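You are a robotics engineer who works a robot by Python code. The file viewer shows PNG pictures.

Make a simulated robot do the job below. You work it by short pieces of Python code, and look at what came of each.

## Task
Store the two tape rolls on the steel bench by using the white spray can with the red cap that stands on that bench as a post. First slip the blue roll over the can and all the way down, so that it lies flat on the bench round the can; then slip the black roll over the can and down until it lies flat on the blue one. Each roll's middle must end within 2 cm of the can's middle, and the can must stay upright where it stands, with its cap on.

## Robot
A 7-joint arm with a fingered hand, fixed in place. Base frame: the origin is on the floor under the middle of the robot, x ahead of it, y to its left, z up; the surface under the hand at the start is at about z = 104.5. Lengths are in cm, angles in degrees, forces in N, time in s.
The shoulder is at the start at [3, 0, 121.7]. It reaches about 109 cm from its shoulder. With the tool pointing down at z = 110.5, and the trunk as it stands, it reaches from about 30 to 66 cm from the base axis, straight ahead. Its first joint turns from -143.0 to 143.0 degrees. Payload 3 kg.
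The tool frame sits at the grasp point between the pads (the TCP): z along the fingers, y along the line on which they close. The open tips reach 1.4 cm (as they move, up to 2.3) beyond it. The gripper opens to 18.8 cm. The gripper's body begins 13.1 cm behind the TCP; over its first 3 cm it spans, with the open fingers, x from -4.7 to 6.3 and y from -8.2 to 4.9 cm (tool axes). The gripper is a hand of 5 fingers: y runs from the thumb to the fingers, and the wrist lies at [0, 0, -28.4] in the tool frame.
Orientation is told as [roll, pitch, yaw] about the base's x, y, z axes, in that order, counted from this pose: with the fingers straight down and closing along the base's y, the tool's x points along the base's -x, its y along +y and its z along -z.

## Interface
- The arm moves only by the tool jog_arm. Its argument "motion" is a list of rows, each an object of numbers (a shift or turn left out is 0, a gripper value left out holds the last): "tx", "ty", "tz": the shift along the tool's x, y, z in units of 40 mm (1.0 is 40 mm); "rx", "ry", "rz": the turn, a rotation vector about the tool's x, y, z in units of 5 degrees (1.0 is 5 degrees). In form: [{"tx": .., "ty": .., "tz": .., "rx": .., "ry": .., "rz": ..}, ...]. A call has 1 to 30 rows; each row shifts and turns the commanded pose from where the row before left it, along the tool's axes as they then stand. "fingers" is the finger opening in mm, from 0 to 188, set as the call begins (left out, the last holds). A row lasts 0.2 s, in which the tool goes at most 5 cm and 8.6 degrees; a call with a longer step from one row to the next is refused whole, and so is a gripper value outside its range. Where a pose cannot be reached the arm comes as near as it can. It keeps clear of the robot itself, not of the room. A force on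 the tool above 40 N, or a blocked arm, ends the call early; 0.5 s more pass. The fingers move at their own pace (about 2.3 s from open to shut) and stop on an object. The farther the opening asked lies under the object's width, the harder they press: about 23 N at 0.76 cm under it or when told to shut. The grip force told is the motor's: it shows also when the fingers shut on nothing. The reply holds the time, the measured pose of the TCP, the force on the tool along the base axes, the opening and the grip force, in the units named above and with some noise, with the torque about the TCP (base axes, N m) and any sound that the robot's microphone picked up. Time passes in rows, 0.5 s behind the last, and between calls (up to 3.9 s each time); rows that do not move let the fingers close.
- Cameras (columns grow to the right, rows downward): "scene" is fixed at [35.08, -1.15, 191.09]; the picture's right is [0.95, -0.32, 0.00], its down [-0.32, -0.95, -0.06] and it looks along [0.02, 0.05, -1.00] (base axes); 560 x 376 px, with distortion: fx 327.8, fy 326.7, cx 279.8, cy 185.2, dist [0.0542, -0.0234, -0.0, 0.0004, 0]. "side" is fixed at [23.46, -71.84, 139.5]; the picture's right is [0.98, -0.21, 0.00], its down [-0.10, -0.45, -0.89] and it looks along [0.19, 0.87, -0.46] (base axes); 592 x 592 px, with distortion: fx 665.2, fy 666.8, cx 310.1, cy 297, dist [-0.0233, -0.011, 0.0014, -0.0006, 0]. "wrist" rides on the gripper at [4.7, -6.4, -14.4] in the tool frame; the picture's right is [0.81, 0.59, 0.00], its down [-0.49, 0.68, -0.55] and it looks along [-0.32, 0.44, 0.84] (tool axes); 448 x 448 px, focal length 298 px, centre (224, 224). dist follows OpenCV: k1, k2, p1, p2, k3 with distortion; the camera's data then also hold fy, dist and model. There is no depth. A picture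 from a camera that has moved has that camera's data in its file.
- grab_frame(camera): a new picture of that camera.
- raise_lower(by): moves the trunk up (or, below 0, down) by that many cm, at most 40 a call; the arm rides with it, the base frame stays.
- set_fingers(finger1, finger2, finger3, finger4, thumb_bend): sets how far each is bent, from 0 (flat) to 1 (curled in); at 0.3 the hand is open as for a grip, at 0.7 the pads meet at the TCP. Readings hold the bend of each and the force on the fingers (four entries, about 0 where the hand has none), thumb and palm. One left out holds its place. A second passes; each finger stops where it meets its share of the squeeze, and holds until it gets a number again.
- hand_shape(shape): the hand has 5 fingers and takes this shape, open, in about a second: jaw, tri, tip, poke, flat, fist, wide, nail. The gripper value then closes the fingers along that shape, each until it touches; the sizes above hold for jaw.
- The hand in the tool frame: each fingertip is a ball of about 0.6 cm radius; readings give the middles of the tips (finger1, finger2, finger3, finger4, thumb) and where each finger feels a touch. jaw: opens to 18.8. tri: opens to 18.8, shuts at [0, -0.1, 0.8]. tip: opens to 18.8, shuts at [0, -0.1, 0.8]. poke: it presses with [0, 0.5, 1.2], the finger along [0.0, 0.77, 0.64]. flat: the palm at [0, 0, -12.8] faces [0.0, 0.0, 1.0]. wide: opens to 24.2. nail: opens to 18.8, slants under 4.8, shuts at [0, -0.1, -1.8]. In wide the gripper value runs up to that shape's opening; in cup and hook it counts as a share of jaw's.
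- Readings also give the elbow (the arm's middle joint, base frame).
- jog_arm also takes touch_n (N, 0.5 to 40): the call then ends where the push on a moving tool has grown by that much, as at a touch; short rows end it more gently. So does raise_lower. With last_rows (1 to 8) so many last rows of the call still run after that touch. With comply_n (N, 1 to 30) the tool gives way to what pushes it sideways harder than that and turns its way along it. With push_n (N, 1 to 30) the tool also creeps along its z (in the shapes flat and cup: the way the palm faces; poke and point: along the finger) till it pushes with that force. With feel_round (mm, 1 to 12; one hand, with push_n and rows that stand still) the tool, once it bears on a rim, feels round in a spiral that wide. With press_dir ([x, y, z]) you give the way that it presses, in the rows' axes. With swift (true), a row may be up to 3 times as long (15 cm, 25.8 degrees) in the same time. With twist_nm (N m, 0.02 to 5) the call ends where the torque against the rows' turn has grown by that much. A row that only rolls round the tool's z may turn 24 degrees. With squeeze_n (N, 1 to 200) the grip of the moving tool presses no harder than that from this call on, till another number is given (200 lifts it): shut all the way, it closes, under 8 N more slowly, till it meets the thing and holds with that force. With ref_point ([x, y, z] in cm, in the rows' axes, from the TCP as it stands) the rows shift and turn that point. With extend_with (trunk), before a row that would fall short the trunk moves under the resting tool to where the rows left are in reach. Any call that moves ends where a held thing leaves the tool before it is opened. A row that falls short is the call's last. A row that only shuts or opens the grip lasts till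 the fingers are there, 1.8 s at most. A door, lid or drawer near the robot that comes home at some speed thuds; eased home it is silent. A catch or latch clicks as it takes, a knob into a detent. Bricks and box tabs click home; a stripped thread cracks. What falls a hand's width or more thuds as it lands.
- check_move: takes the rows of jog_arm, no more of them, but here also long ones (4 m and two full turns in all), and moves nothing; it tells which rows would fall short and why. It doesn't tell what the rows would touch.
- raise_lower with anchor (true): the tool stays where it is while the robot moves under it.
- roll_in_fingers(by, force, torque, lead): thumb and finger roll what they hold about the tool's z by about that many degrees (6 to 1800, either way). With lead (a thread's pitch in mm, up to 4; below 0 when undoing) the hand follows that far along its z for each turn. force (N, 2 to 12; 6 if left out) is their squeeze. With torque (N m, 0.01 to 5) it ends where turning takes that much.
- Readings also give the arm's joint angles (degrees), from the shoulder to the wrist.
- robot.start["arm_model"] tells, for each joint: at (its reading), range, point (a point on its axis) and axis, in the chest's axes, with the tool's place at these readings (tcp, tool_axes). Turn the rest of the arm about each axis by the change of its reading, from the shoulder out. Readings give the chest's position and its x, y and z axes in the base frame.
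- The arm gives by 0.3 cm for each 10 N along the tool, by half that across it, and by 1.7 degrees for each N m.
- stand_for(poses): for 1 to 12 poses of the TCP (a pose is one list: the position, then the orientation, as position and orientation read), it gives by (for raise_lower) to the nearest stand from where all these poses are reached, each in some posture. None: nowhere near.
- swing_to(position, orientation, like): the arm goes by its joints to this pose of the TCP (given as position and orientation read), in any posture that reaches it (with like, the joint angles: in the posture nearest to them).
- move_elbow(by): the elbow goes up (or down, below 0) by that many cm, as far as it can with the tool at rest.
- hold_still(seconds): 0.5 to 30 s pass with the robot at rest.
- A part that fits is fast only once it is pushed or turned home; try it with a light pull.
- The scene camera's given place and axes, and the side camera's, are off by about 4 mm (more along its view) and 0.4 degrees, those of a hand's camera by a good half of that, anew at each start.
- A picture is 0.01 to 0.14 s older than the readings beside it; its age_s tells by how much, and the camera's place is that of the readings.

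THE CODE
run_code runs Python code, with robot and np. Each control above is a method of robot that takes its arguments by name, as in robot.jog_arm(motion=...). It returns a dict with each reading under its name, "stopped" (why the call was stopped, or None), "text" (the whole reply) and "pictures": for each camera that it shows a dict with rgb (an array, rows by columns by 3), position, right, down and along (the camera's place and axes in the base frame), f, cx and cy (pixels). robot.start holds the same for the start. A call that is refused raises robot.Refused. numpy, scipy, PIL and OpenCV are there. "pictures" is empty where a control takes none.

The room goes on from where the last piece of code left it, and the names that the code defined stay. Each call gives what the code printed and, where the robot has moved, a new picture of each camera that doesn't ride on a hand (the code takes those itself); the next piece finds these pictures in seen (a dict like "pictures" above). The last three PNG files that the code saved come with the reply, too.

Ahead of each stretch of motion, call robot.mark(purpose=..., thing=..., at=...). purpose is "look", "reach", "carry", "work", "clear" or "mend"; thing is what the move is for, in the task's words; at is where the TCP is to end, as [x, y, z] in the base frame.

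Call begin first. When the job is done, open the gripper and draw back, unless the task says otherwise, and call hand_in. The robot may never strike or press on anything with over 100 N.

Request:
begin()

```text
The code runs in /workdir/runs/start0.
clock: 0.0
position: [41.31, 37.07, 114.59]
orientation: [0.0, 0.0, 0.0]
wrist_force: [-0.6, 0.2, 0.2]
moment: [0.03, 0.02, -0.02]
width: 18.82
gripper_force: 0.1
shape: jaw
bend: [0.3, 0.3, 0.3, 0.3, 0.3]
finger forces: [0.0, 0.0, 0.0, 0.0, 0.0, 0.1]
fingertips: [[9.5, -3.05, 0.89], [5.95, 8.12, 0.78], [-5.87, 8.04, 0.82], [-9.53, -3.05, 0.75], [0.0, -10.01, 0.82]]
joint angles: [-35.9, 15.7, -6.6, 15.6, 9.6, 23.3, -47.6]
elbow: [27.86, 25.17, 156.65]
trunk travel left (down, up): [-32.5, 16.5]
chest position: [0.06, -0.14, 130.18]
chest axes: [[1.0, -0.0002, 0.0], [0.0002, 1.0, 0.0], [0.0, 0.0, 1.0]]
at 0 s; pictures: scene, side
```

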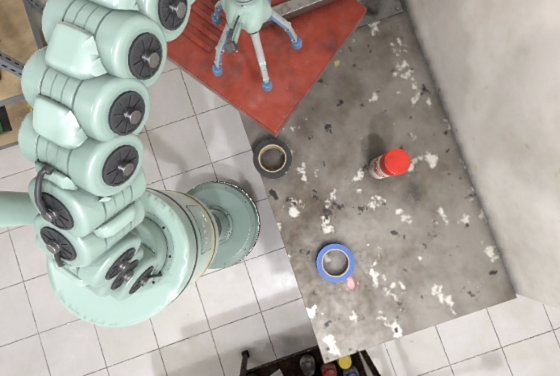

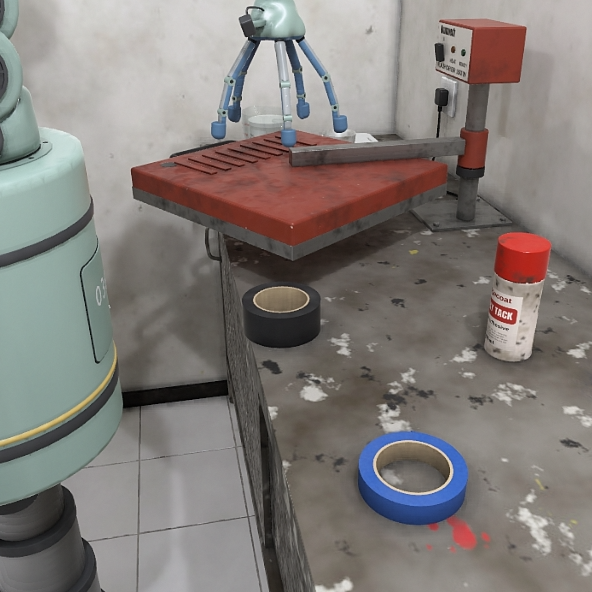

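```python
import numpy as np, cv2
from PIL import Image
s=robot.start
print(s.keys())
for k,v in s['pictures'].items():
    print(k,{a:b for a,b in v.items() if a!='rgb'})
print(s['arm_model'])
def save(img,name,box=None,sc=1):
    im=Image.fromarray(img)
    if box: im=im.crop(box)
    im=im.resize((int(im.width*sc),int(im.height*sc)),Image.BICUBIC)
    im.save(name)
save(s['pictures']['scene']['rgb'],'scene0.png',(220,80,460,330),4)
save(s['pictures']['side']['rgb'],'side0.png',(200,200,592,560),3)
w=robot.grab_frame(camera='wrist')
print(w.keys())
save(w['pictures']['wrist']['rgb'],'wrist0.png',None,2)
print({a:b for a,b in w['pictures']['wrist'].items() if a!='rgb'})
```

```text
dict_keys(['stopped', 'text', 'clock', 'position', 'orientation', 'wrist_force', 'moment', 'width', 'gripper_force', 'shape', 'bend', 'finger forces', 'fingertips', 'joint angles', 'elbow', 'trunk travel left (down, up)', 'chest position', 'chest axes', 'pictures', 'arm_model'])
scene {'position': array([ 35.08,  -1.15, 191.09]), 'right': array([ 0.9475, -0.3197,  0.    ]), 'down': array([-0.3192, -0.946 , -0.0555]), 'along': array([ 0.0178,  0.0526, -0.9985]), 'f': 327.8, 'cx': 279.8, 'cy': 185.2, 'fy': 326.7, 'dist': array([ 0.0542, -0.0234, -0.    ,  0.0004,  0.    ]), 'model': 'radial', 'age_s': 0.072}
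wrist {'position': array([ 36.66,  30.68, 128.94]), 'right': array([-8.086e-01,  5.884e-01,  2.000e-04]), 'down': array([0.4934, 0.6778, 0.545 ]), 'along': array([ 0.3205,  0.4408, -0.8384]), 'f': 298.5, 'cx': 224.0, 'cy': 224.0, 'age_s': 0.023}
side {'position': array([ 23.46, -71.84, 139.5 ]), 'right': array([ 0.9779, -0.2089,  0.    ]), 'down': array([-0.0962, -0.4505, -0.8876]), 'along': array([ 0.1854,  0.868 , -0.4607]), 'f': 665.2, 'cx': 310.1, 'cy': 297.0, 'fy': 666.8, 'dist': array([-0.0233, -0.011 ,  0.0014, -0.0006,  0.    ]), 'model': 'radial', 'age_s': 0.052}
{'at': [-35.9, 15.71, -6.63, 15.6, 9.56, 23.32, -47.59], 'range': [[-141.0, 141.0], [-24.0, 37.0], [-36.0, 36.0], [-17.0, 37.0], [-164.0, 164.0], [-39.0, 39.0], [-172.0, 172.0]], 'point': [[3.0, 0.0, -8.5], [6.89, 2.82, 11.01], [13.65, 8.58, 19.23], [28.13, 25.07, 26.55], [32.33, 28.91, 24.48], [41.27, 37.07, 12.82], [41.27, 37.07, 6.82]], 'axis': [[0.0, 0.0, -1.0], [-1.7591, 2.4301, 0.0], [1.1022, 0.7978, -1.4658], [-2.8279, 2.7592, -0.6245], [0.6938, 0.6335, -0.3425], [-2.023, 2.2152, -0.0004], [0.0, -0.0001, -1.0]], 'slides': [False, False, False, False, False, False, False], 'tcp': [41.27, 37.07, -15.57], 'tool_axes': [[-1.0, 0.0002, 0.0], [0.0002, 1.0, -0.0001], [0.0, -0.0001, -1.0]]}
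dict_keys(['stopped', 'text', 'taken', 'pictures'])
{'position': array([ 36.66,  30.68, 128.94]), 'right': array([-8.086e-01,  5.884e-01,  2.000e-04]), 'down': array([0.4934, 0.6778, 0.545 ]), 'along': array([ 0.3205,  0.4408, -0.8384]), 'f': 298.5, 'cx': 224.0, 'cy': 224.0, 'age_s': 0.023}
at 0 s; pictures: scene0.png, side0.png, wrist0.png
```

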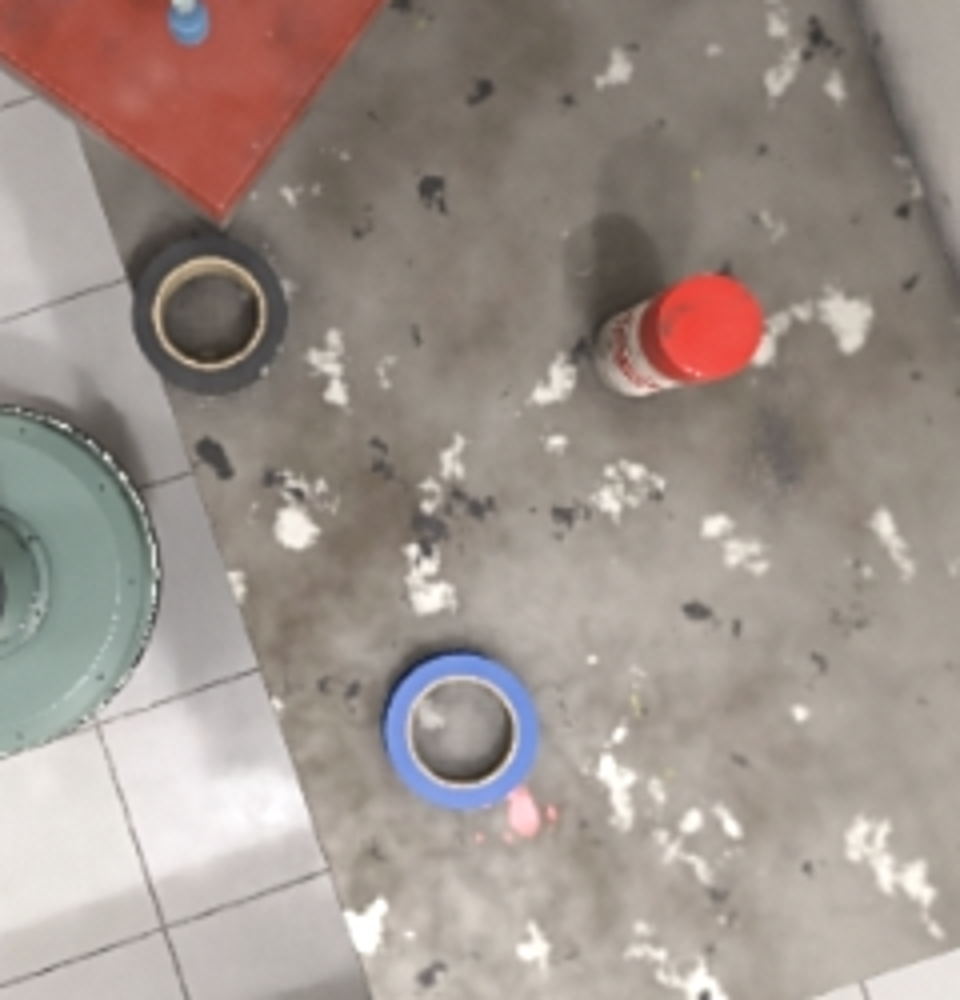

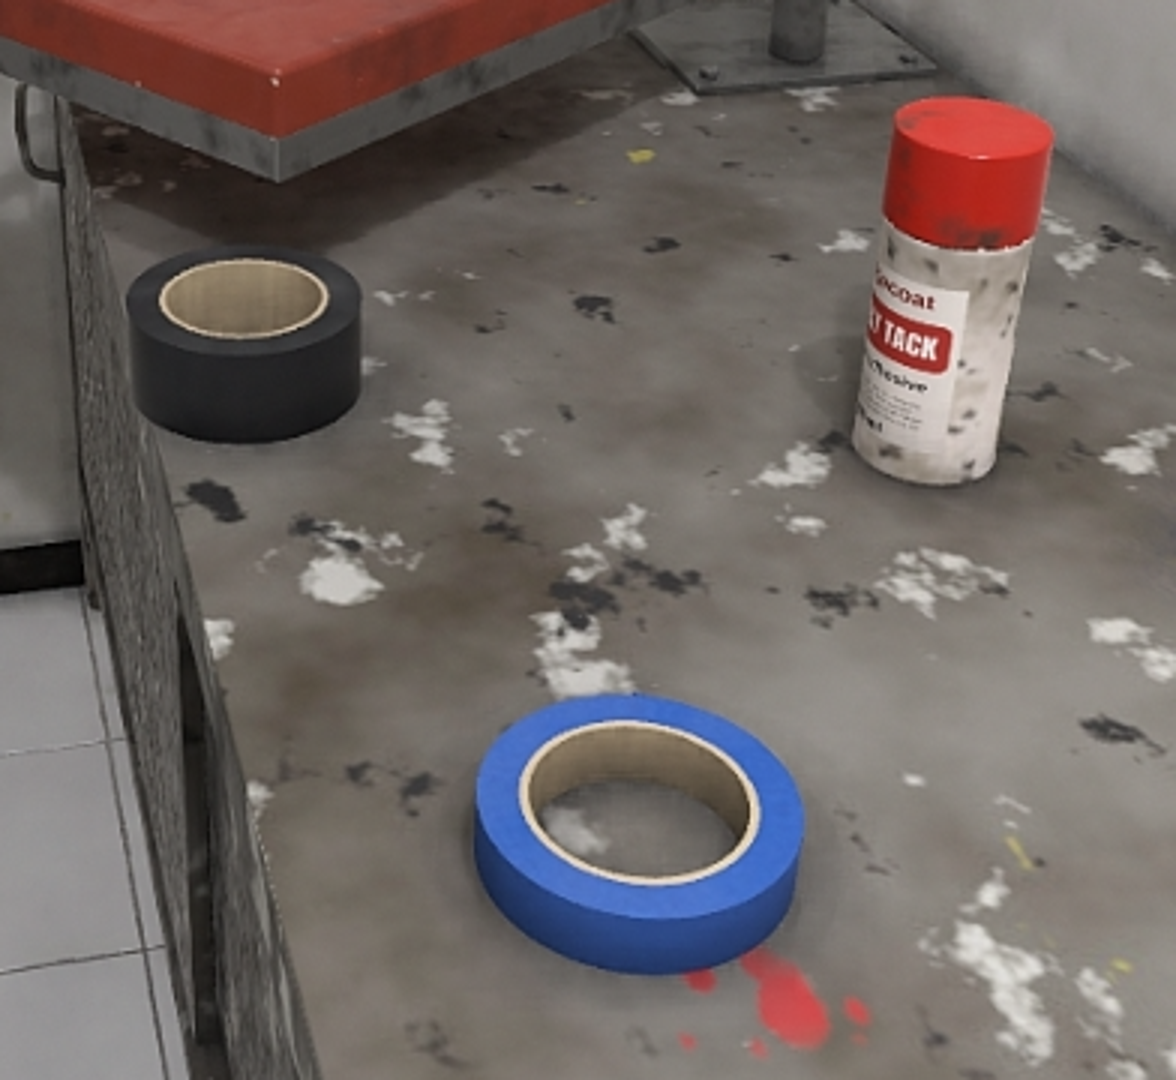

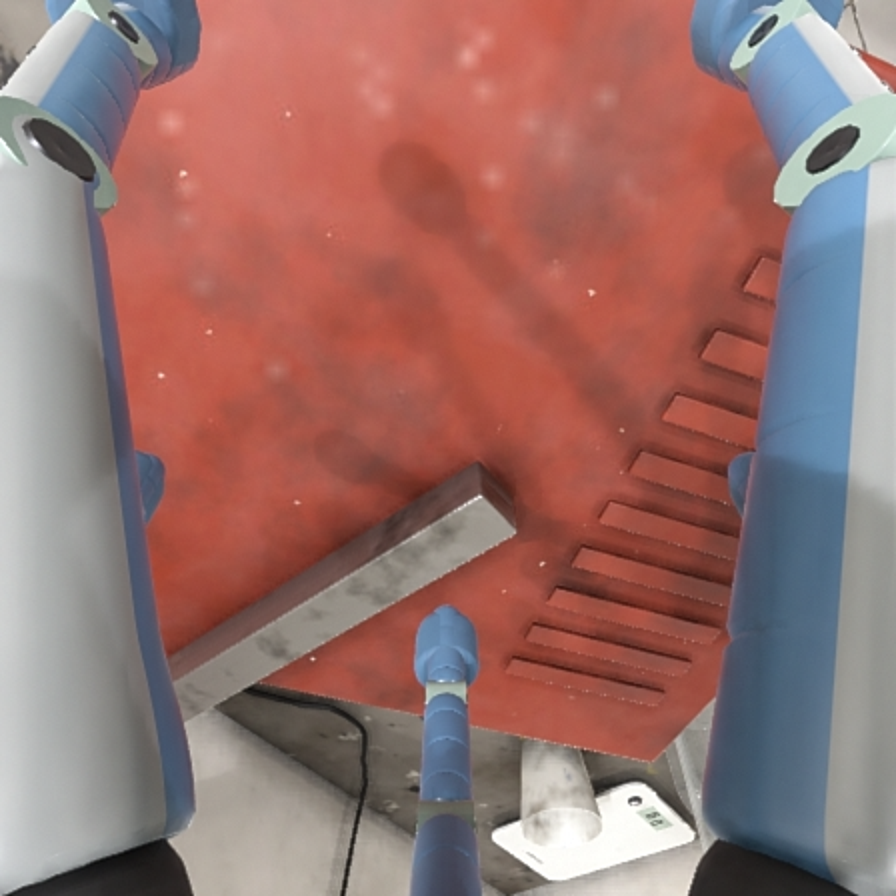

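```python
def proj(c,P):
    P=np.atleast_2d(np.array(P,float))-c['position']
    x=P@c['right'];y=P@c['down'];z=P@c['along']
    x=x/z;y=y/z
    d=c.get('dist',np.zeros(5)); 
    if d is None: d=np.zeros(5)
    k1,k2,p1,p2,k3=d
    r2=x*x+y*y
    k=1+k1*r2+k2*r2**2+k3*r2**3
    xd=x*k+2*p1*x*y+p2*(r2+2*x*x); yd=y*k+p1*(r2+2*y*y)+2*p2*x*y
    return np.stack([c['cx']+c['f']*xd,c['cy']+c.get('fy',c['f'])*yd],1)
def ray(c,uv):
    K=np.array([[c['f'],0,c['cx']],[0,c.get('fy',c['f']),c['cy']],[0,0,1]])
    p=cv2.undistortPoints(np.array(uv,float).reshape(-1,1,2),K,np.array(c.get('dist',np.zeros(5)),float)).reshape(-1,2)
    d=p[:,:1]*c['right']+p[:,1:]*c['down']+c['along']
    return d/np.linalg.norm(d,axis=1,keepdims=True)
def onz(c,uv,z):
    d=ray(c,uv); t=(z-c['position'][2])/d[:,2]
    return c['position']+d*t[:,None]
def tri(obs):
    A=np.zeros((3,3));b=np.zeros(3)
    for c,uv in obs:
        d=ray(c,[uv])[0];M=np.eye(3)-np.outer(d,d);A+=M;b+=M@c['position']
    P=np.linalg.solve(A,b)
    return P,[ (proj(c,P)[0]-np.array(uv)).round(1) for c,uv in obs]
def avg(cam,n=6):
    fr=[robot.grab_frame(camera=cam)['pictures'][cam] for i in range(n)]
    c=dict(fr[-1]); c['rgb']=np.mean([f['rgb'].astype(float) for f in fr],0).round().astype(np.uint8)
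    return c
SC=avg('scene');SD=avg('side')
def crop(img,box,sc):
    return np.array(Image.fromarray(img).crop(box).resize(((box[2]-box[0])*sc,(box[3]-box[1])*sc),Image.BICUBIC))
a=np.hstack([crop(SC['rgb'],b,9) for b in [(245,130,299,184),(309,235,363,289),(364,137,418,191)]])
Image.fromarray(a).save('a.png')
Image.fromarray(np.hstack([crop(SD['rgb'],b,6) for b in [(230,260,340,380),(350,420,475,540)]])).save('b.png')
Image.fromarray(crop(SD['rgb'],(470,220,570,375),7)).save('c.png')
print(tri([(SC,(220+210/4-.5,80+312/4-.5)),(SD,(200+244/3-.5,200+298/3-.5))]))
print(tri([(SC,(220+462/4-.5,80+731/4-.5)),(SD,(200+640/3-.5,200+802/3-.5))]))
print(tri([(SC,(220+711/4-.5,80+328/4-.5)),(SD,(200+973/3-.5,200+130/3-.5))]))
print('stain',tri([(SC,(220+523/4-.5,80+815/4-.5)),(SD,(200+793/3-.5,200+1010/3-.5))]))
print('stain',tri([(SC,(220+295/4-.5,80+528/4-.5)),(SD,(200+340/3-.5,200+580/3-.5))]))
print('stain',tri([(SC,(220+213/4-.5,80+456/4-.5)),(SD,(200+216/3-.5,200+500/3-.5))]))
print('stain',tri([(SC,(220+696/4-.5,80+610/4-.5)),(SD,(200+1118/3-.5,200+733/3-.5))]))
print('stain',tri([(SC,(220+432/4-.5,80+191/4-.5)),(SD,(200+594/3-.5,200+306/3-.5))]))
print('corner',tri([(SC,(220+223/4-.5,80+215/4-.5)),(SD,(200+276/3-.5,200+78/3-.5))]))
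```

```text
(array([37.18700067, 12.44129295, 94.93391723]), [array([-0.2,  0. ]), array([0.4, 0. ])])
(array([ 44.83851146, -22.80126432,  92.74598356]), [array([-0.4, -0. ]), array([ 1.3, -0.1])])
(array([ 67.03130249,  -0.4744409 , 106.44830756]), [array([-0.9, -0. ]), array([ 1.6, -0.3])])
stain (array([ 47.31843991, -30.58196892,  90.52240063]), [array([-0.5, -0. ]), array([ 1.4, -0.1])])
stain (array([38.15924082, -4.82257953, 90.36523723]), [array([-0.1,  0. ]), array([0.2, 0. ])])
stain (array([34.01892338,  2.42190302, 90.24799629]), [array([ 0.1, -0. ]), array([-0.1,  0. ])])
stain (array([ 64.94812708, -20.36701406,  90.18382044]), [array([-0.3, -0. ]), array([ 0.6, -0. ])])
stain (array([56.60783233, 16.56878354, 90.23760142]), [array([-0.2,  0. ]), array([ 0.4, -0. ])])
corner (array([ 39.81455753,  17.05321963, 104.26612737]), [array([-0.4,  0.1]), array([0.8, 0. ])])
at 0 s; pictures: a.png, b.png, c.png
```

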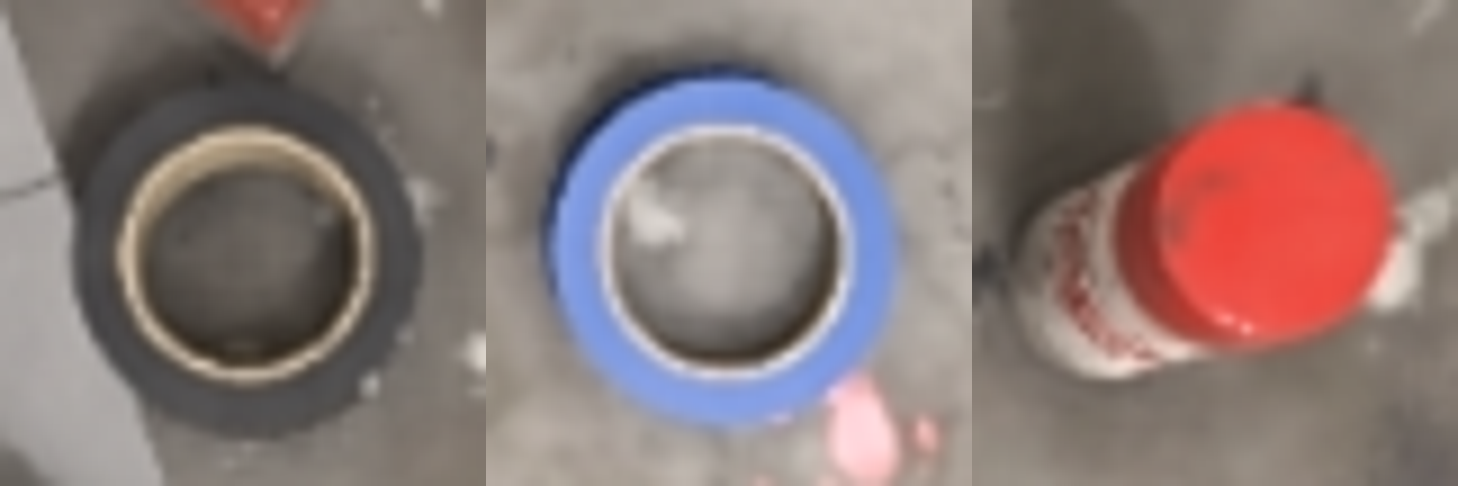

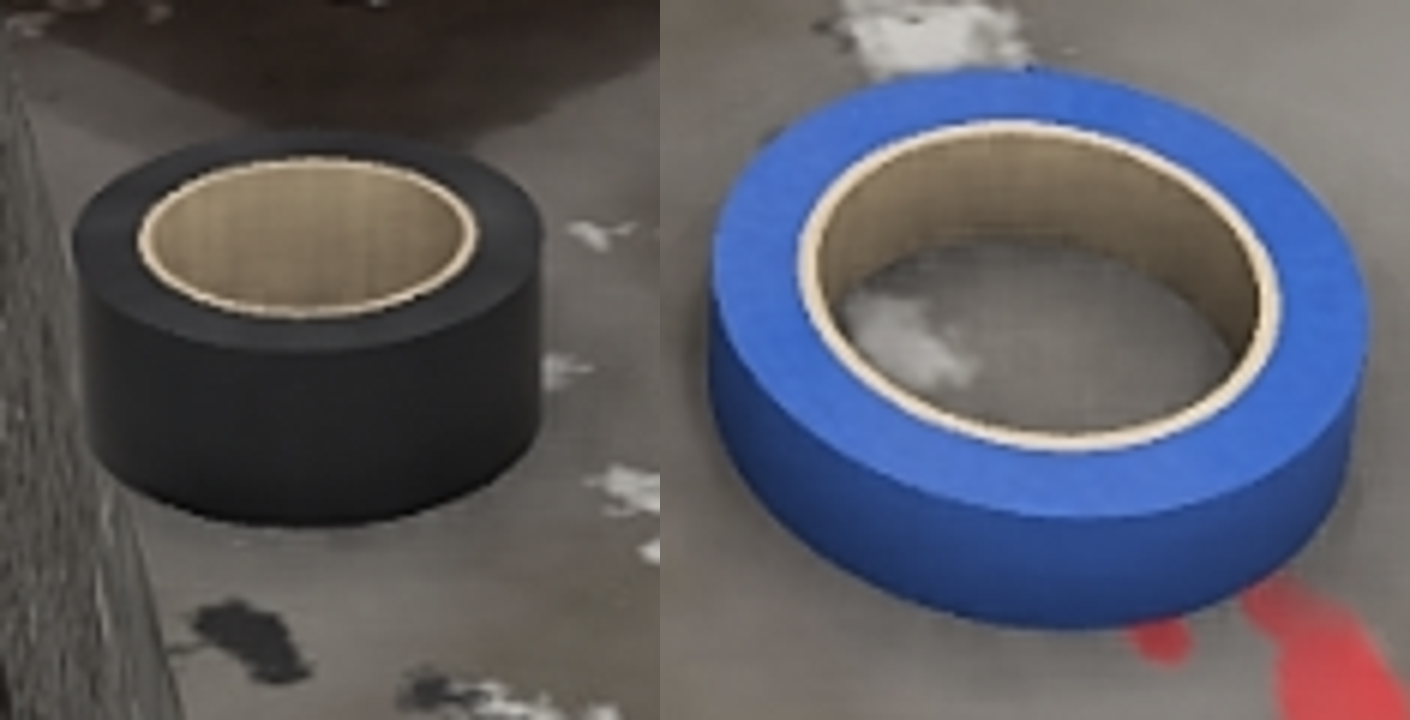

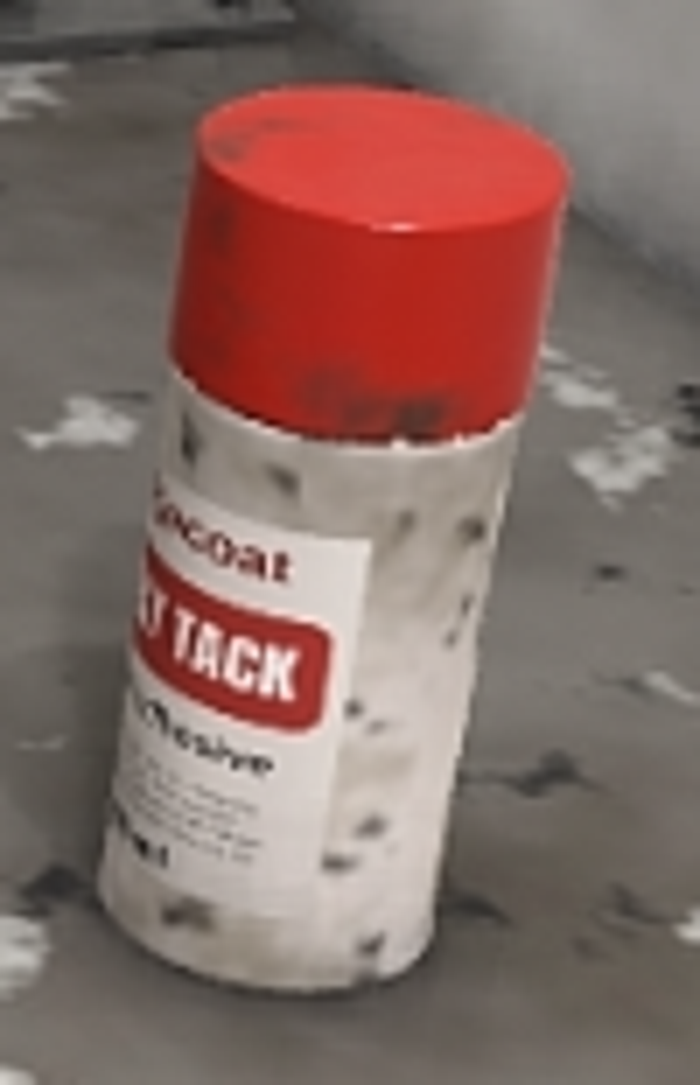

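```python
from scipy.optimize import least_squares
from scipy.ndimage import map_coordinates, gaussian_filter
def circ(C,r,n=90,a0=0,a1=360):
    a=np.radians(np.linspace(a0,a1,n,endpoint=False))
    return np.stack([C[0]+r*np.cos(a),C[1]+r*np.sin(a),np.full(n,C[2])],1)
def edgepts(c,C,r,feat,mode,w=3.0,n=72,a0=0,a1=360):
    img=feat(c['rgb'].astype(float))
    P=proj(c,circ(C,r,n,a0,a1));Q=proj(c,circ(C,r+.01,n,a0,a1));T=proj(c,circ(C,r,n,a0+.1,a1+.1))-P
    N=np.stack([T[:,1],-T[:,0]],1);N/=np.linalg.norm(N,axis=1,keepdims=True);N*=np.sign(((Q-P)*N).sum(1))[:,None]
    t=np.arange(-w,w+.01,.1);out=[]
    for p,nn in zip(P,N):
        xy=p+t[:,None]*nn
        v=map_coordinates(img,[xy[:,1],xy[:,0]],order=3,mode='nearest')
        g={'ridge':v,'fall':-np.gradient(v),'rise':np.gradient(v)}[mode]
        i=np.argmax(g)
        if 0<i<len(t)-1: out.append(xy[i])
    return np.array(out)
def fitcirc(obs,C,r,fixz=None,fixr=None):
    def res(p):
        z=p[2] if fixz is None else fixz; rr=p[3] if fixr is None else fixr
        o=[]
        for c,uv in obs:
            X=onz(c,uv,z); o.append(np.hypot(X[:,0]-p[0],X[:,1]-p[1])-rr)
        return np.concatenate(o)
    q=least_squares(res,[*C,r],loss='soft_l1',f_scale=.05)
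    return q.x.round(2),np.median(abs(q.fun)).round(3)
lum=lambda a:a.mean(2)
redf=lambda a:a[...,0]
blu=lambda a:a[...,2]-a[...,0]
for name,C,r,f,m in [('blue core',(44.8,-22.8,92.75),3.95,redf,'ridge'),('black core',(37.2,12.44,94.9),3.95,lum,'ridge'),('blue out',(44.8,-22.8,92.75),5.7,lambda a:a[...,2],'fall'),('cap',(67.03,-.47,106.45),3.3,redf,'fall')]:
    obs=[(c,edgepts(c,C,r,f,m)) for c in (SC,SD)]
    print(name,fitcirc(obs,C,r),[fitcirc([o],C,r,fixz=C[2]) for o in obs])
def draw(c,curves,box,sc,col=(0,255,0)):
    im=crop(c['rgb'],box,sc).copy()
    for P in curves:
        uv=(proj(c,P)+.5-np.array(box[:2]))*sc
        for p in uv: cv2.circle(im,(int(round(p[0])),int(round(p[1]))),1,col,-1)
    return im
zb=90.2
cur=[circ((44.84,-22.8,z),5.7) for z in (92.7,zb)]+[circ((37.19,12.44,z),5.65) for z in (94.95,zb)]+[circ((67.03,-.47,z),3.3) for z in (106.45,zb)]+[circ((44.84,-22.8,92.7),3.8),circ((37.19,12.44,94.95),3.8)]
Image.fromarray(draw(SD,cur,(220,200,580,540),4)).save('a.png')
Image.fromarray(draw(SC,cur,(220,80,440,300),5)).save('b.png')
tips=np.array(s['fingertips'])*[-1,1,-1]+s['position']
Image.fromarray(draw(SD,[tips,np.array([s['position']])+[0,0,12.8],circ(np.array(s['position'])+[0,0,12.8],3.3)],(190,0,370,170),7)).save('c.png')
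print(onz(SC,[(275.5,134),(240,110),(200,82),(300,102),(340,45)],104.3))
print(onz(SD,[(292,226),(133,168),(447,164)],104.3))
for z in (98,99,100): print(z,proj(SD,[39.81,17.05,z]))
```

```text
blue core (array([ 44.77, -22.84,  92.92,   3.93]), np.float64(0.096)) [(array([ 44.97, -22.93,  92.75,   3.98]), np.float64(0.022)), (array([ 44.72, -22.62,  92.79,   3.91]), np.float64(0.018))]
black core (array([37.15, 12.3 , 95.04,  3.9 ]), np.float64(0.029)) [(array([37.19, 12.31, 94.9 ,  3.92]), np.float64(0.017)), (array([37.16, 12.57, 94.89,  3.9 ]), np.float64(0.023))]
blue out (array([ 44.86, -22.84,  92.87,   5.6 ]), np.float64(0.088)) [(array([ 44.96, -22.91,  92.75,   5.63]), np.float64(0.044)), (array([ 44.73, -22.64,  92.7 ,   5.56]), np.float64(0.027))]
cap (array([ 67.04,  -0.38, 106.5 ,   3.37]), np.float64(0.109)) [(array([ 67.26,  -0.46, 106.45,   3.37]), np.float64(0.034)), (array([ 67.  ,  -0.21, 106.48,   3.36]), np.float64(0.037))]
[[ 39.93211806  16.81216257 104.3       ]
 [ 32.99775669  25.99325331 104.3       ]
 [ 25.25247673  36.56915433 104.3       ]
 [ 48.9169803   22.92072266 104.3       ]
 [ 64.05061057  34.12248803 104.3       ]]
[[ 39.7114256   16.77358627 104.3       ]
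 [ 16.50624824  51.6061251  104.3       ]
 [ 74.01379704  41.95089945 104.3       ]]
98 [[292.81680174 264.89664521]]
99 [[292.73670585 258.76320717]]
100 [[292.65586974 252.57327181]]
at 0 s; pictures: a.png, b.png, c.png
```

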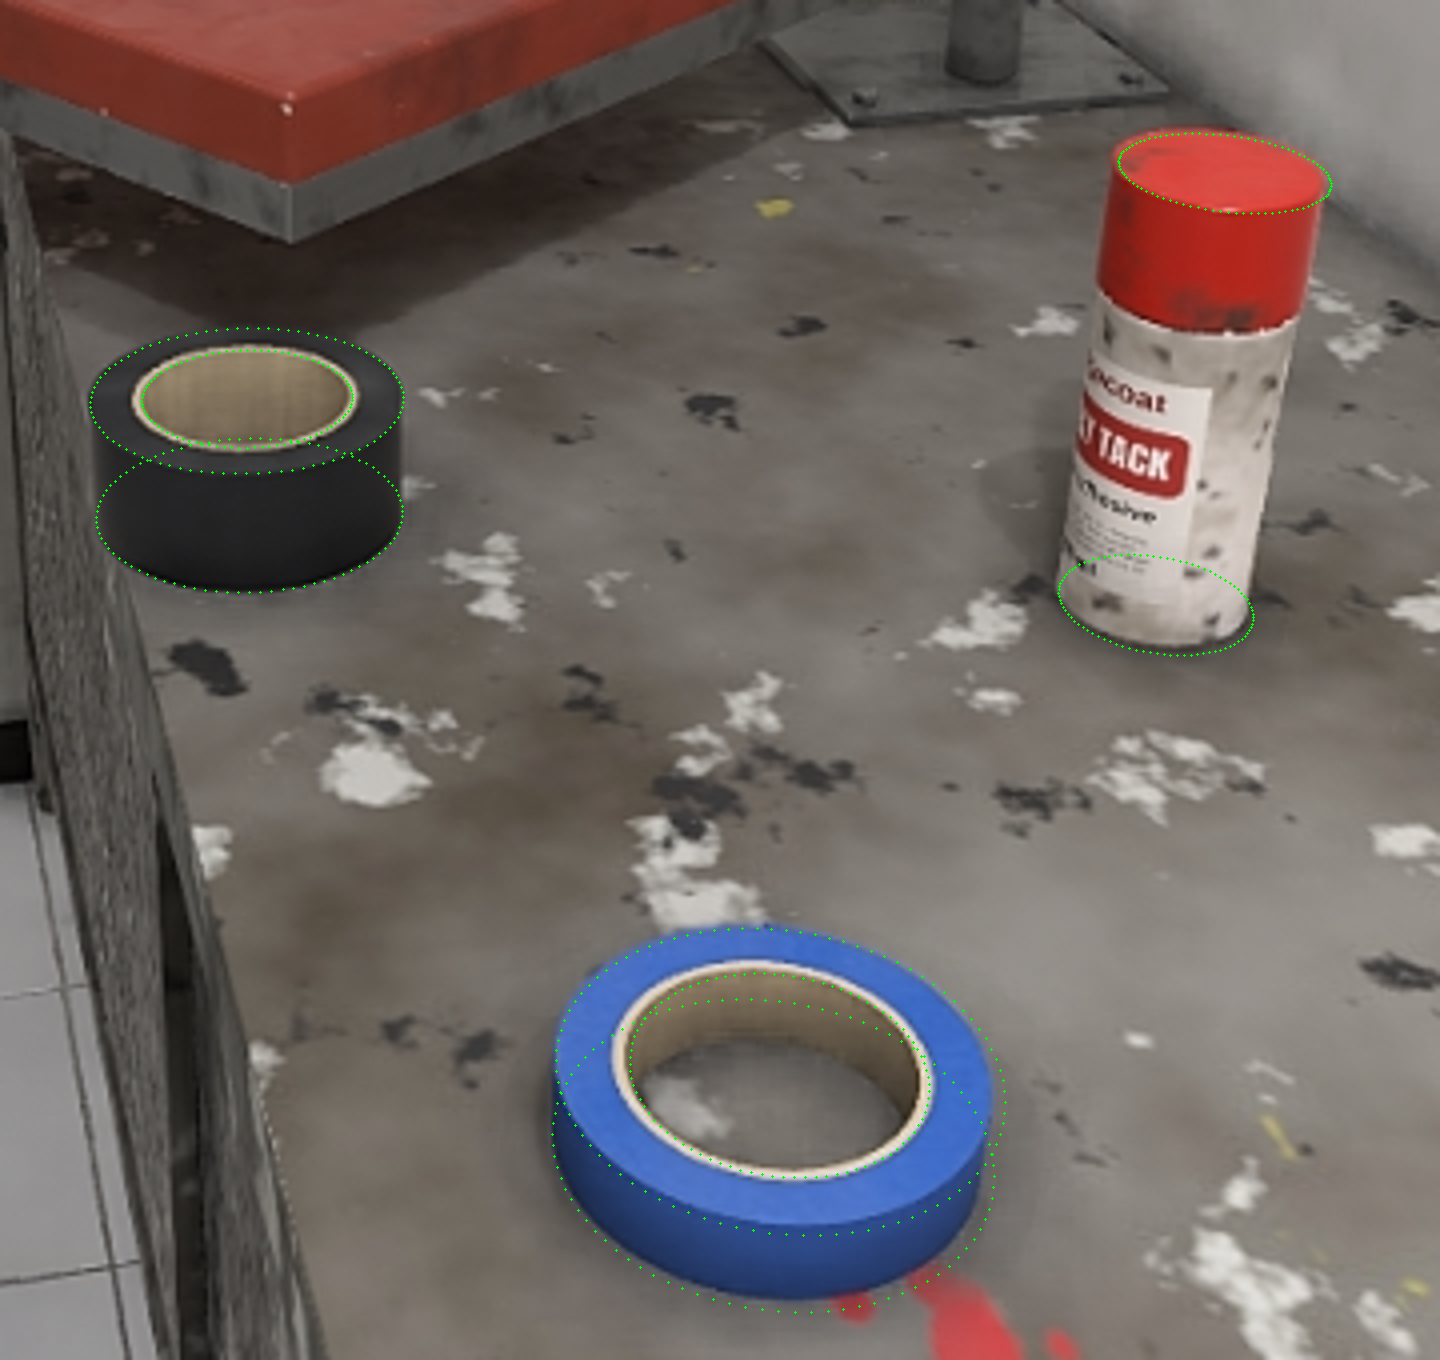

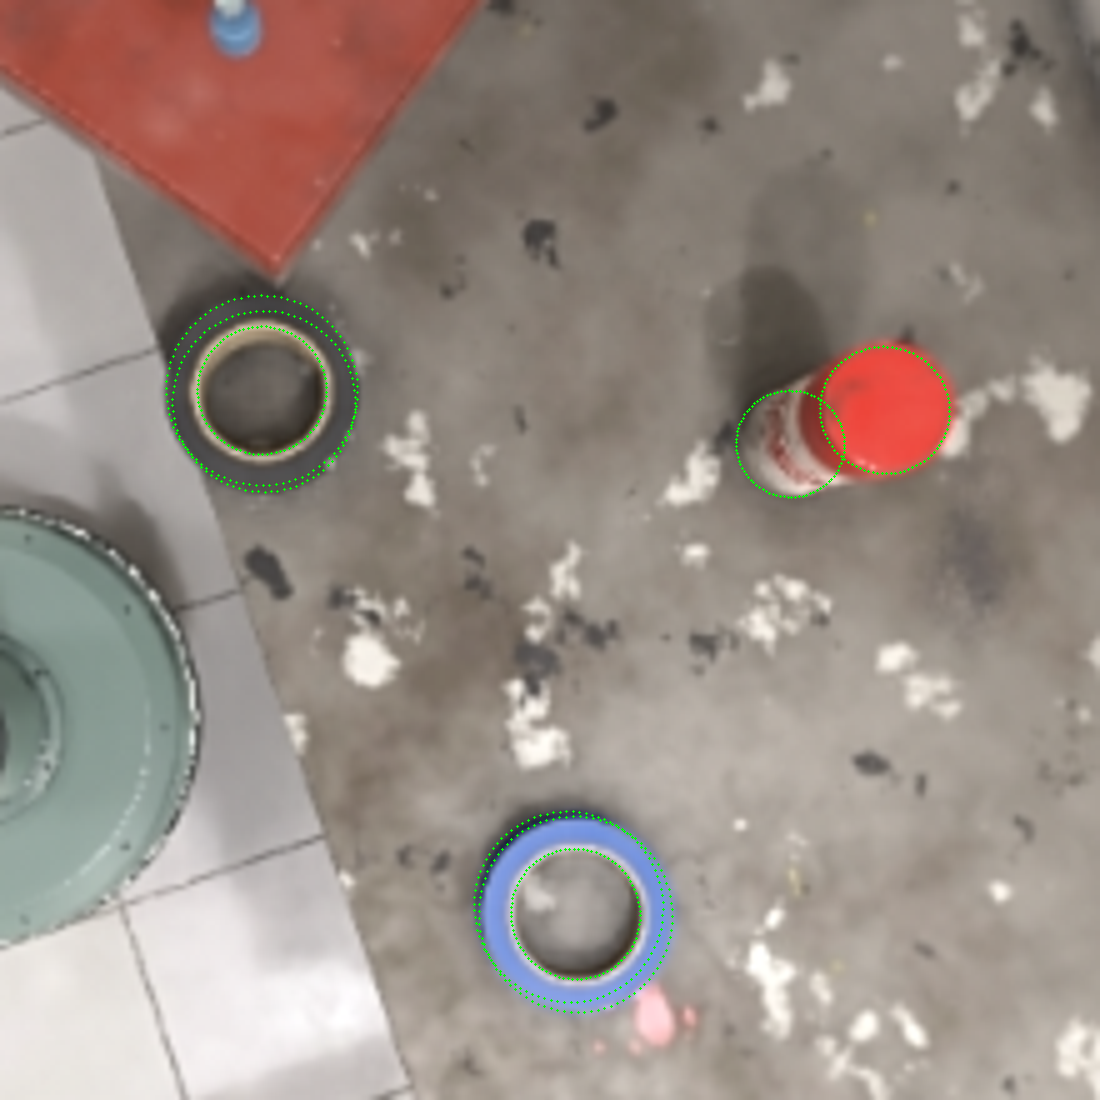

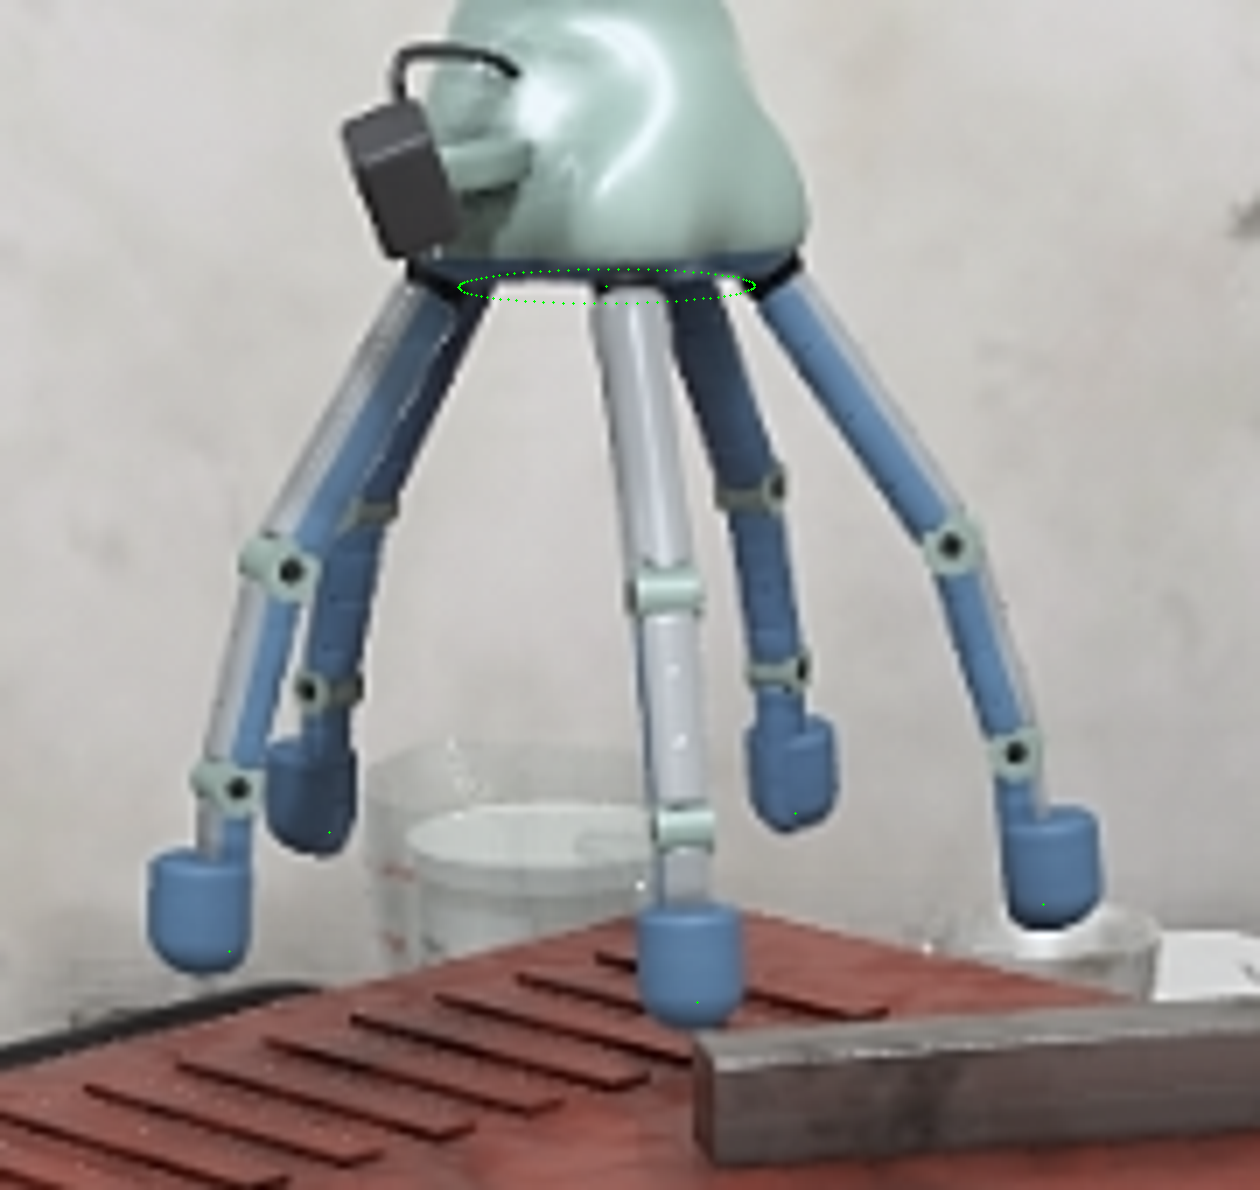

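```python
from scipy.spatial.transform import Rotation as Rot
from scipy.interpolate import CubicSpline, PchipInterpolator
R0=np.diag([-1.,1,-1])
def Rof(o): return Rot.from_euler('xyz',o,degrees=True).as_matrix()@R0
def rows_from(p0,Ra,poses):
    rows=[];p=np.array(p0,float);R=Ra
    for q,Rq in poses:
        t=R.T@(np.array(q)-p)/4.; r=Rot.from_matrix(R.T@Rq).as_rotvec(degrees=True)/5
        rows.append(dict(zip(['tx','ty','tz','rx','ry','rz'],[round(float(v),4) for v in [*t,*r]])))
        p=np.array(q,float);R=Rq
    return rows
BL=np.array([44.85,-22.8]);BK=np.array([37.17,12.38]);CAN=np.array([67.1,-.35])
for yaw in (-30,42):
    ps=[[*BL,93.6,0,0,yaw],[*BL,102,0,0,yaw],[*CAN,113,0,0,yaw],[*CAN,94,0,0,yaw],[*BK,94.5,0,0,yaw],[*BK,110,0,0,yaw]]
    ps=[[float(v) for v in p] for p in ps]
    print(yaw,robot.stand_for(poses=ps)['text'])
Ry=Rof([0,0,-30])
seq=[((43,5,114),Ry),((*BL,102),Ry),((*BL,93.6),Ry),((*BL,102),Ry),((58,-9,112),Ry),((*CAN,112),Ry),((*CAN,94),Ry),((*CAN,112),Ry),((*BK,110),Ry),((*BK,94.5),Ry)]
print(robot.check_move(motion=rows_from(s['position'],Rof(s['orientation']),seq))['text'])
```

```text
-30 by: 0.0
42 by: 0.0
every row is in reach
fingertips at the last pose, as now bent (base frame): [[27.4, 14.4, 93.7], [36.1, 22.3, 93.7], [46.3, 16.4, 93.7], [43.8, 4.9, 93.7], [32.1, 3.7, 93.7]]
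at 0 s; pictures: scene, side
```

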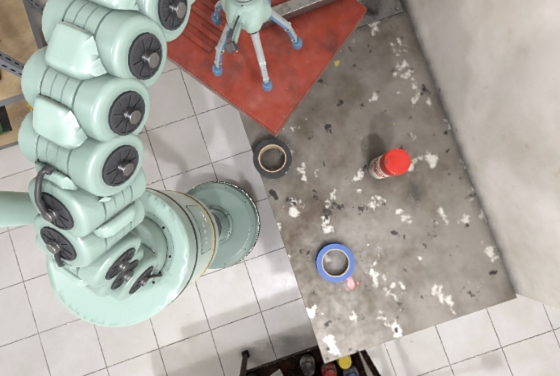

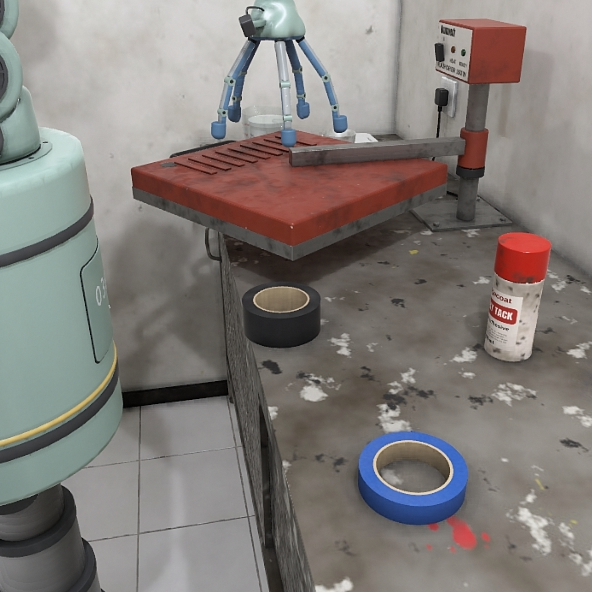

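```python
from scipy.spatial.transform import Slerp
cmd={'p':np.array(s['position'],float),'R':Rof(s['orientation'])}
def path(wps,ori=None,step=3.5,ease=True):
    W=np.array([cmd['p']]+[np.array(w,float) for w in wps])
    d=np.r_[0,np.cumsum(np.linalg.norm(np.diff(W,axis=0),axis=1))]
    f=PchipInterpolator(d,W) if len(W)>2 else (lambda u:W[0]+np.outer(u/d[-1],W[1]-W[0]))
    u=np.linspace(0,d[-1],400);X=f(u);L=np.r_[0,np.cumsum(np.linalg.norm(np.diff(X,axis=0),axis=1))]
    Rb=cmd['R'] if ori is None else Rof(ori)
    ang=np.degrees(Rot.from_matrix(cmd['R'].T@Rb).magnitude())
    n=max(1,int(np.ceil(L[-1]/step)),int(np.ceil(ang/6)))
    if ease and n>=2:
        n+=2; v=np.minimum(1,np.minimum(np.arange(1,n+1),np.arange(n,0,-1))/3.)
    else: v=np.ones(n)
    fr=np.cumsum(v)/v.sum()
    sl=Slerp([0,1],Rot.from_matrix([cmd['R'],Rb]))
    return [(np.array([np.interp(x*L[-1],L,X[:,k]) for k in range(3)]),sl(min(x,1)).as_matrix()) for x in fr]
def show(r):
    for k in ['stopped','position','orientation','wrist_force','moment','width','gripper_force','bend','finger forces','fingertips','joint angles','chest position']:
        print(k,r.get(k))
def go(wps,ori=None,step=3.5,ease=True,still=0,**kw):
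    global last
    ps=path(wps,ori,step,ease)
    rows=rows_from(cmd['p'],cmd['R'],ps)+[{'tx':0}]*still
    last=robot.jog_arm(motion=rows,**kw)
    if last['stopped'] is None: cmd['p'],cmd['R']=ps[-1]
    else: cmd['p'],cmd['R']=np.array(last['position'],float),Rof(last['orientation'])
    print(last['text'])
    return last
robot.mark(purpose='reach',thing='blue tape roll',at=[44.85,-22.8,93.6])
r=go([(42.5,14,114),(43.7,-6,111),(44.7,-20,104),(*BL,98.5)],[0,0,-30],step=4.2,fingers=150)
W1=avg('wrist',3);r1=r
Image.fromarray(draw(W1,[circ((*BL,92.75),3.93),circ((*BL,92.75),5.6),circ((*CAN,106.45),3.37),circ((*CAN,90.25),3.3)],(0,0,448,448),2)).save('a.png')
```

```text
clock: 4.1
position: [44.57, -22.89, 98.35]
orientation: [0.1, 0.2, -29.9]
wrist_force: [-0.3, 0.2, 0.1]
moment: [-0.02, 0.02, 0.03]
width: 14.74
gripper_force: 0.0
shape: jaw
bend: [0.38, 0.38, 0.38, 0.38, 0.39]
finger forces: [0.0, 0.0, 0.1, 0.0, 0.0, 0.1]
fingertips: [[7.72, -2.47, 0.67], [4.75, 6.58, 0.85], [-4.66, 6.56, 0.72], [-7.7, -2.44, 0.67], [0.06, -8.11, 0.76]]
joint angles: [19.0, 18.3, 10.8, 22.2, -20.9, 12.1, -79.9]
elbow: [34.5, -19.22, 147.25]
joints allow a turn about the tool's z of: [270.0, -90.0]
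trunk travel left (down, up): [-32.5, 16.5]
chest position: [0.07, -0.14, 130.18]
chest axes: [[1.0, 0.0, -0.0001], [0.0, 1.0, 0.0], [0.0001, 0.0, 1.0]]
at 4 s; pictures: scene, side, a.png
```

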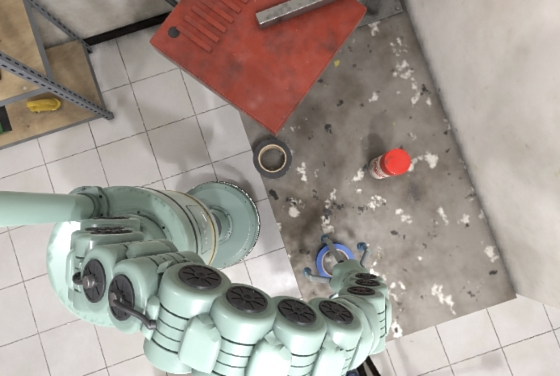

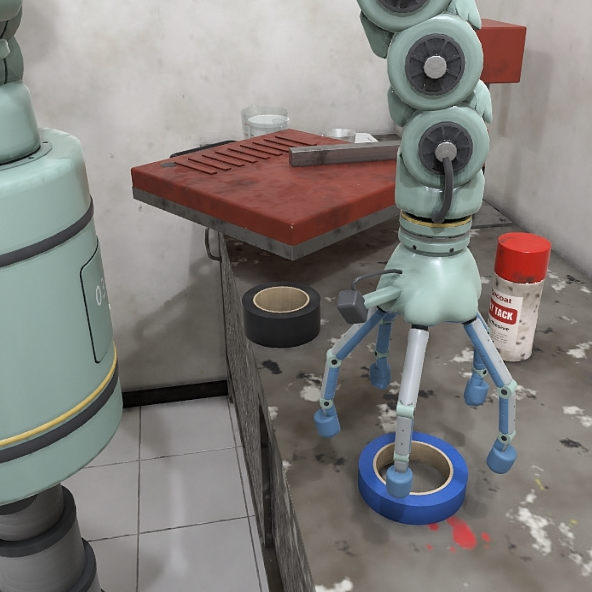

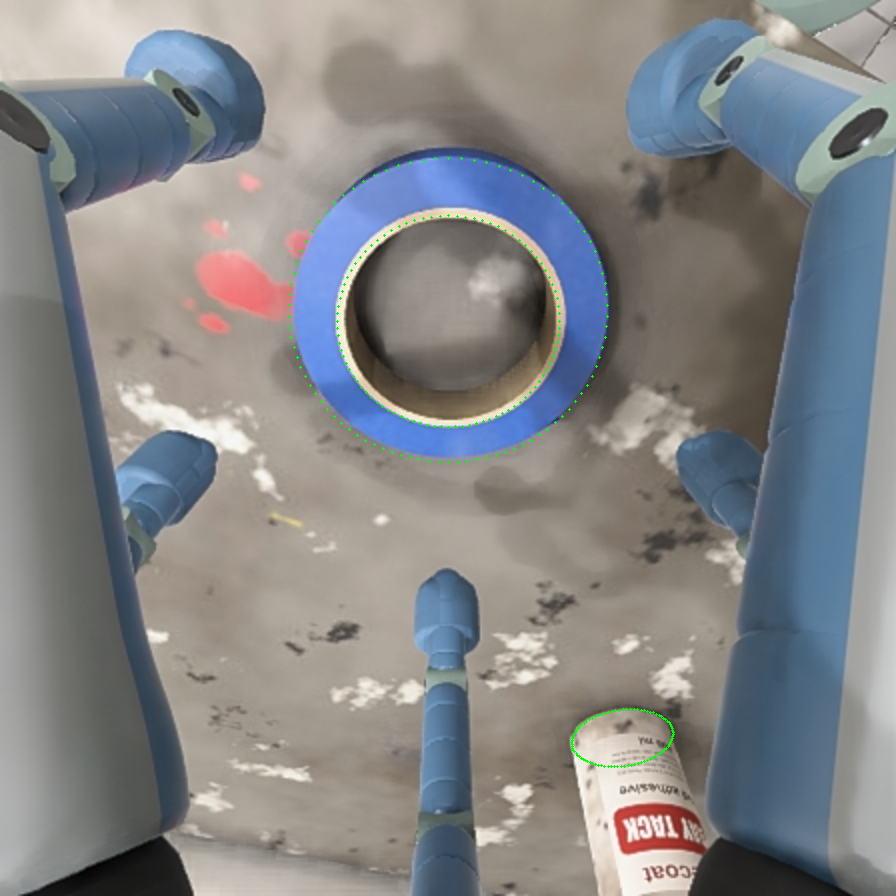

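```python
C=(*BL,92.75)
o_core=[(c,edgepts(c,C,3.93,redf,'ridge',w=4)) for c in (W1,SC,SD)]
print(fitcirc(o_core,C,3.93))
print('wrist, fixed r',fitcirc(o_core[:1],C,3.93,fixr=3.93),'fixed z',fitcirc(o_core[:1],C,3.93,fixz=92.75))
print('wrist+side',fitcirc([o_core[0],o_core[2]],C,3.93))
Image.fromarray(draw(seen['side'],[np.array(r['fingertips'])@Rof(r['orientation']).T+r['position'],circ(np.array(r['position'])+[0,0,12.8],3.37)],(300,270,540,530),5)).save('a.png')
print(robot.hold_still.__doc__)
```

```text
(array([ 44.72, -22.79,  92.88,   3.87]), np.float64(0.078))
wrist, fixed r (array([ 44.92, -22.67,  92.18,   3.93]), np.float64(0.009)) fixed z (array([ 44.72, -22.76,  92.64,   3.82]), np.float64(0.009))
wrist+side (array([ 44.66, -22.75,  92.86,   3.85]), np.float64(0.049))
None
at 4 s; pictures: a.png
```

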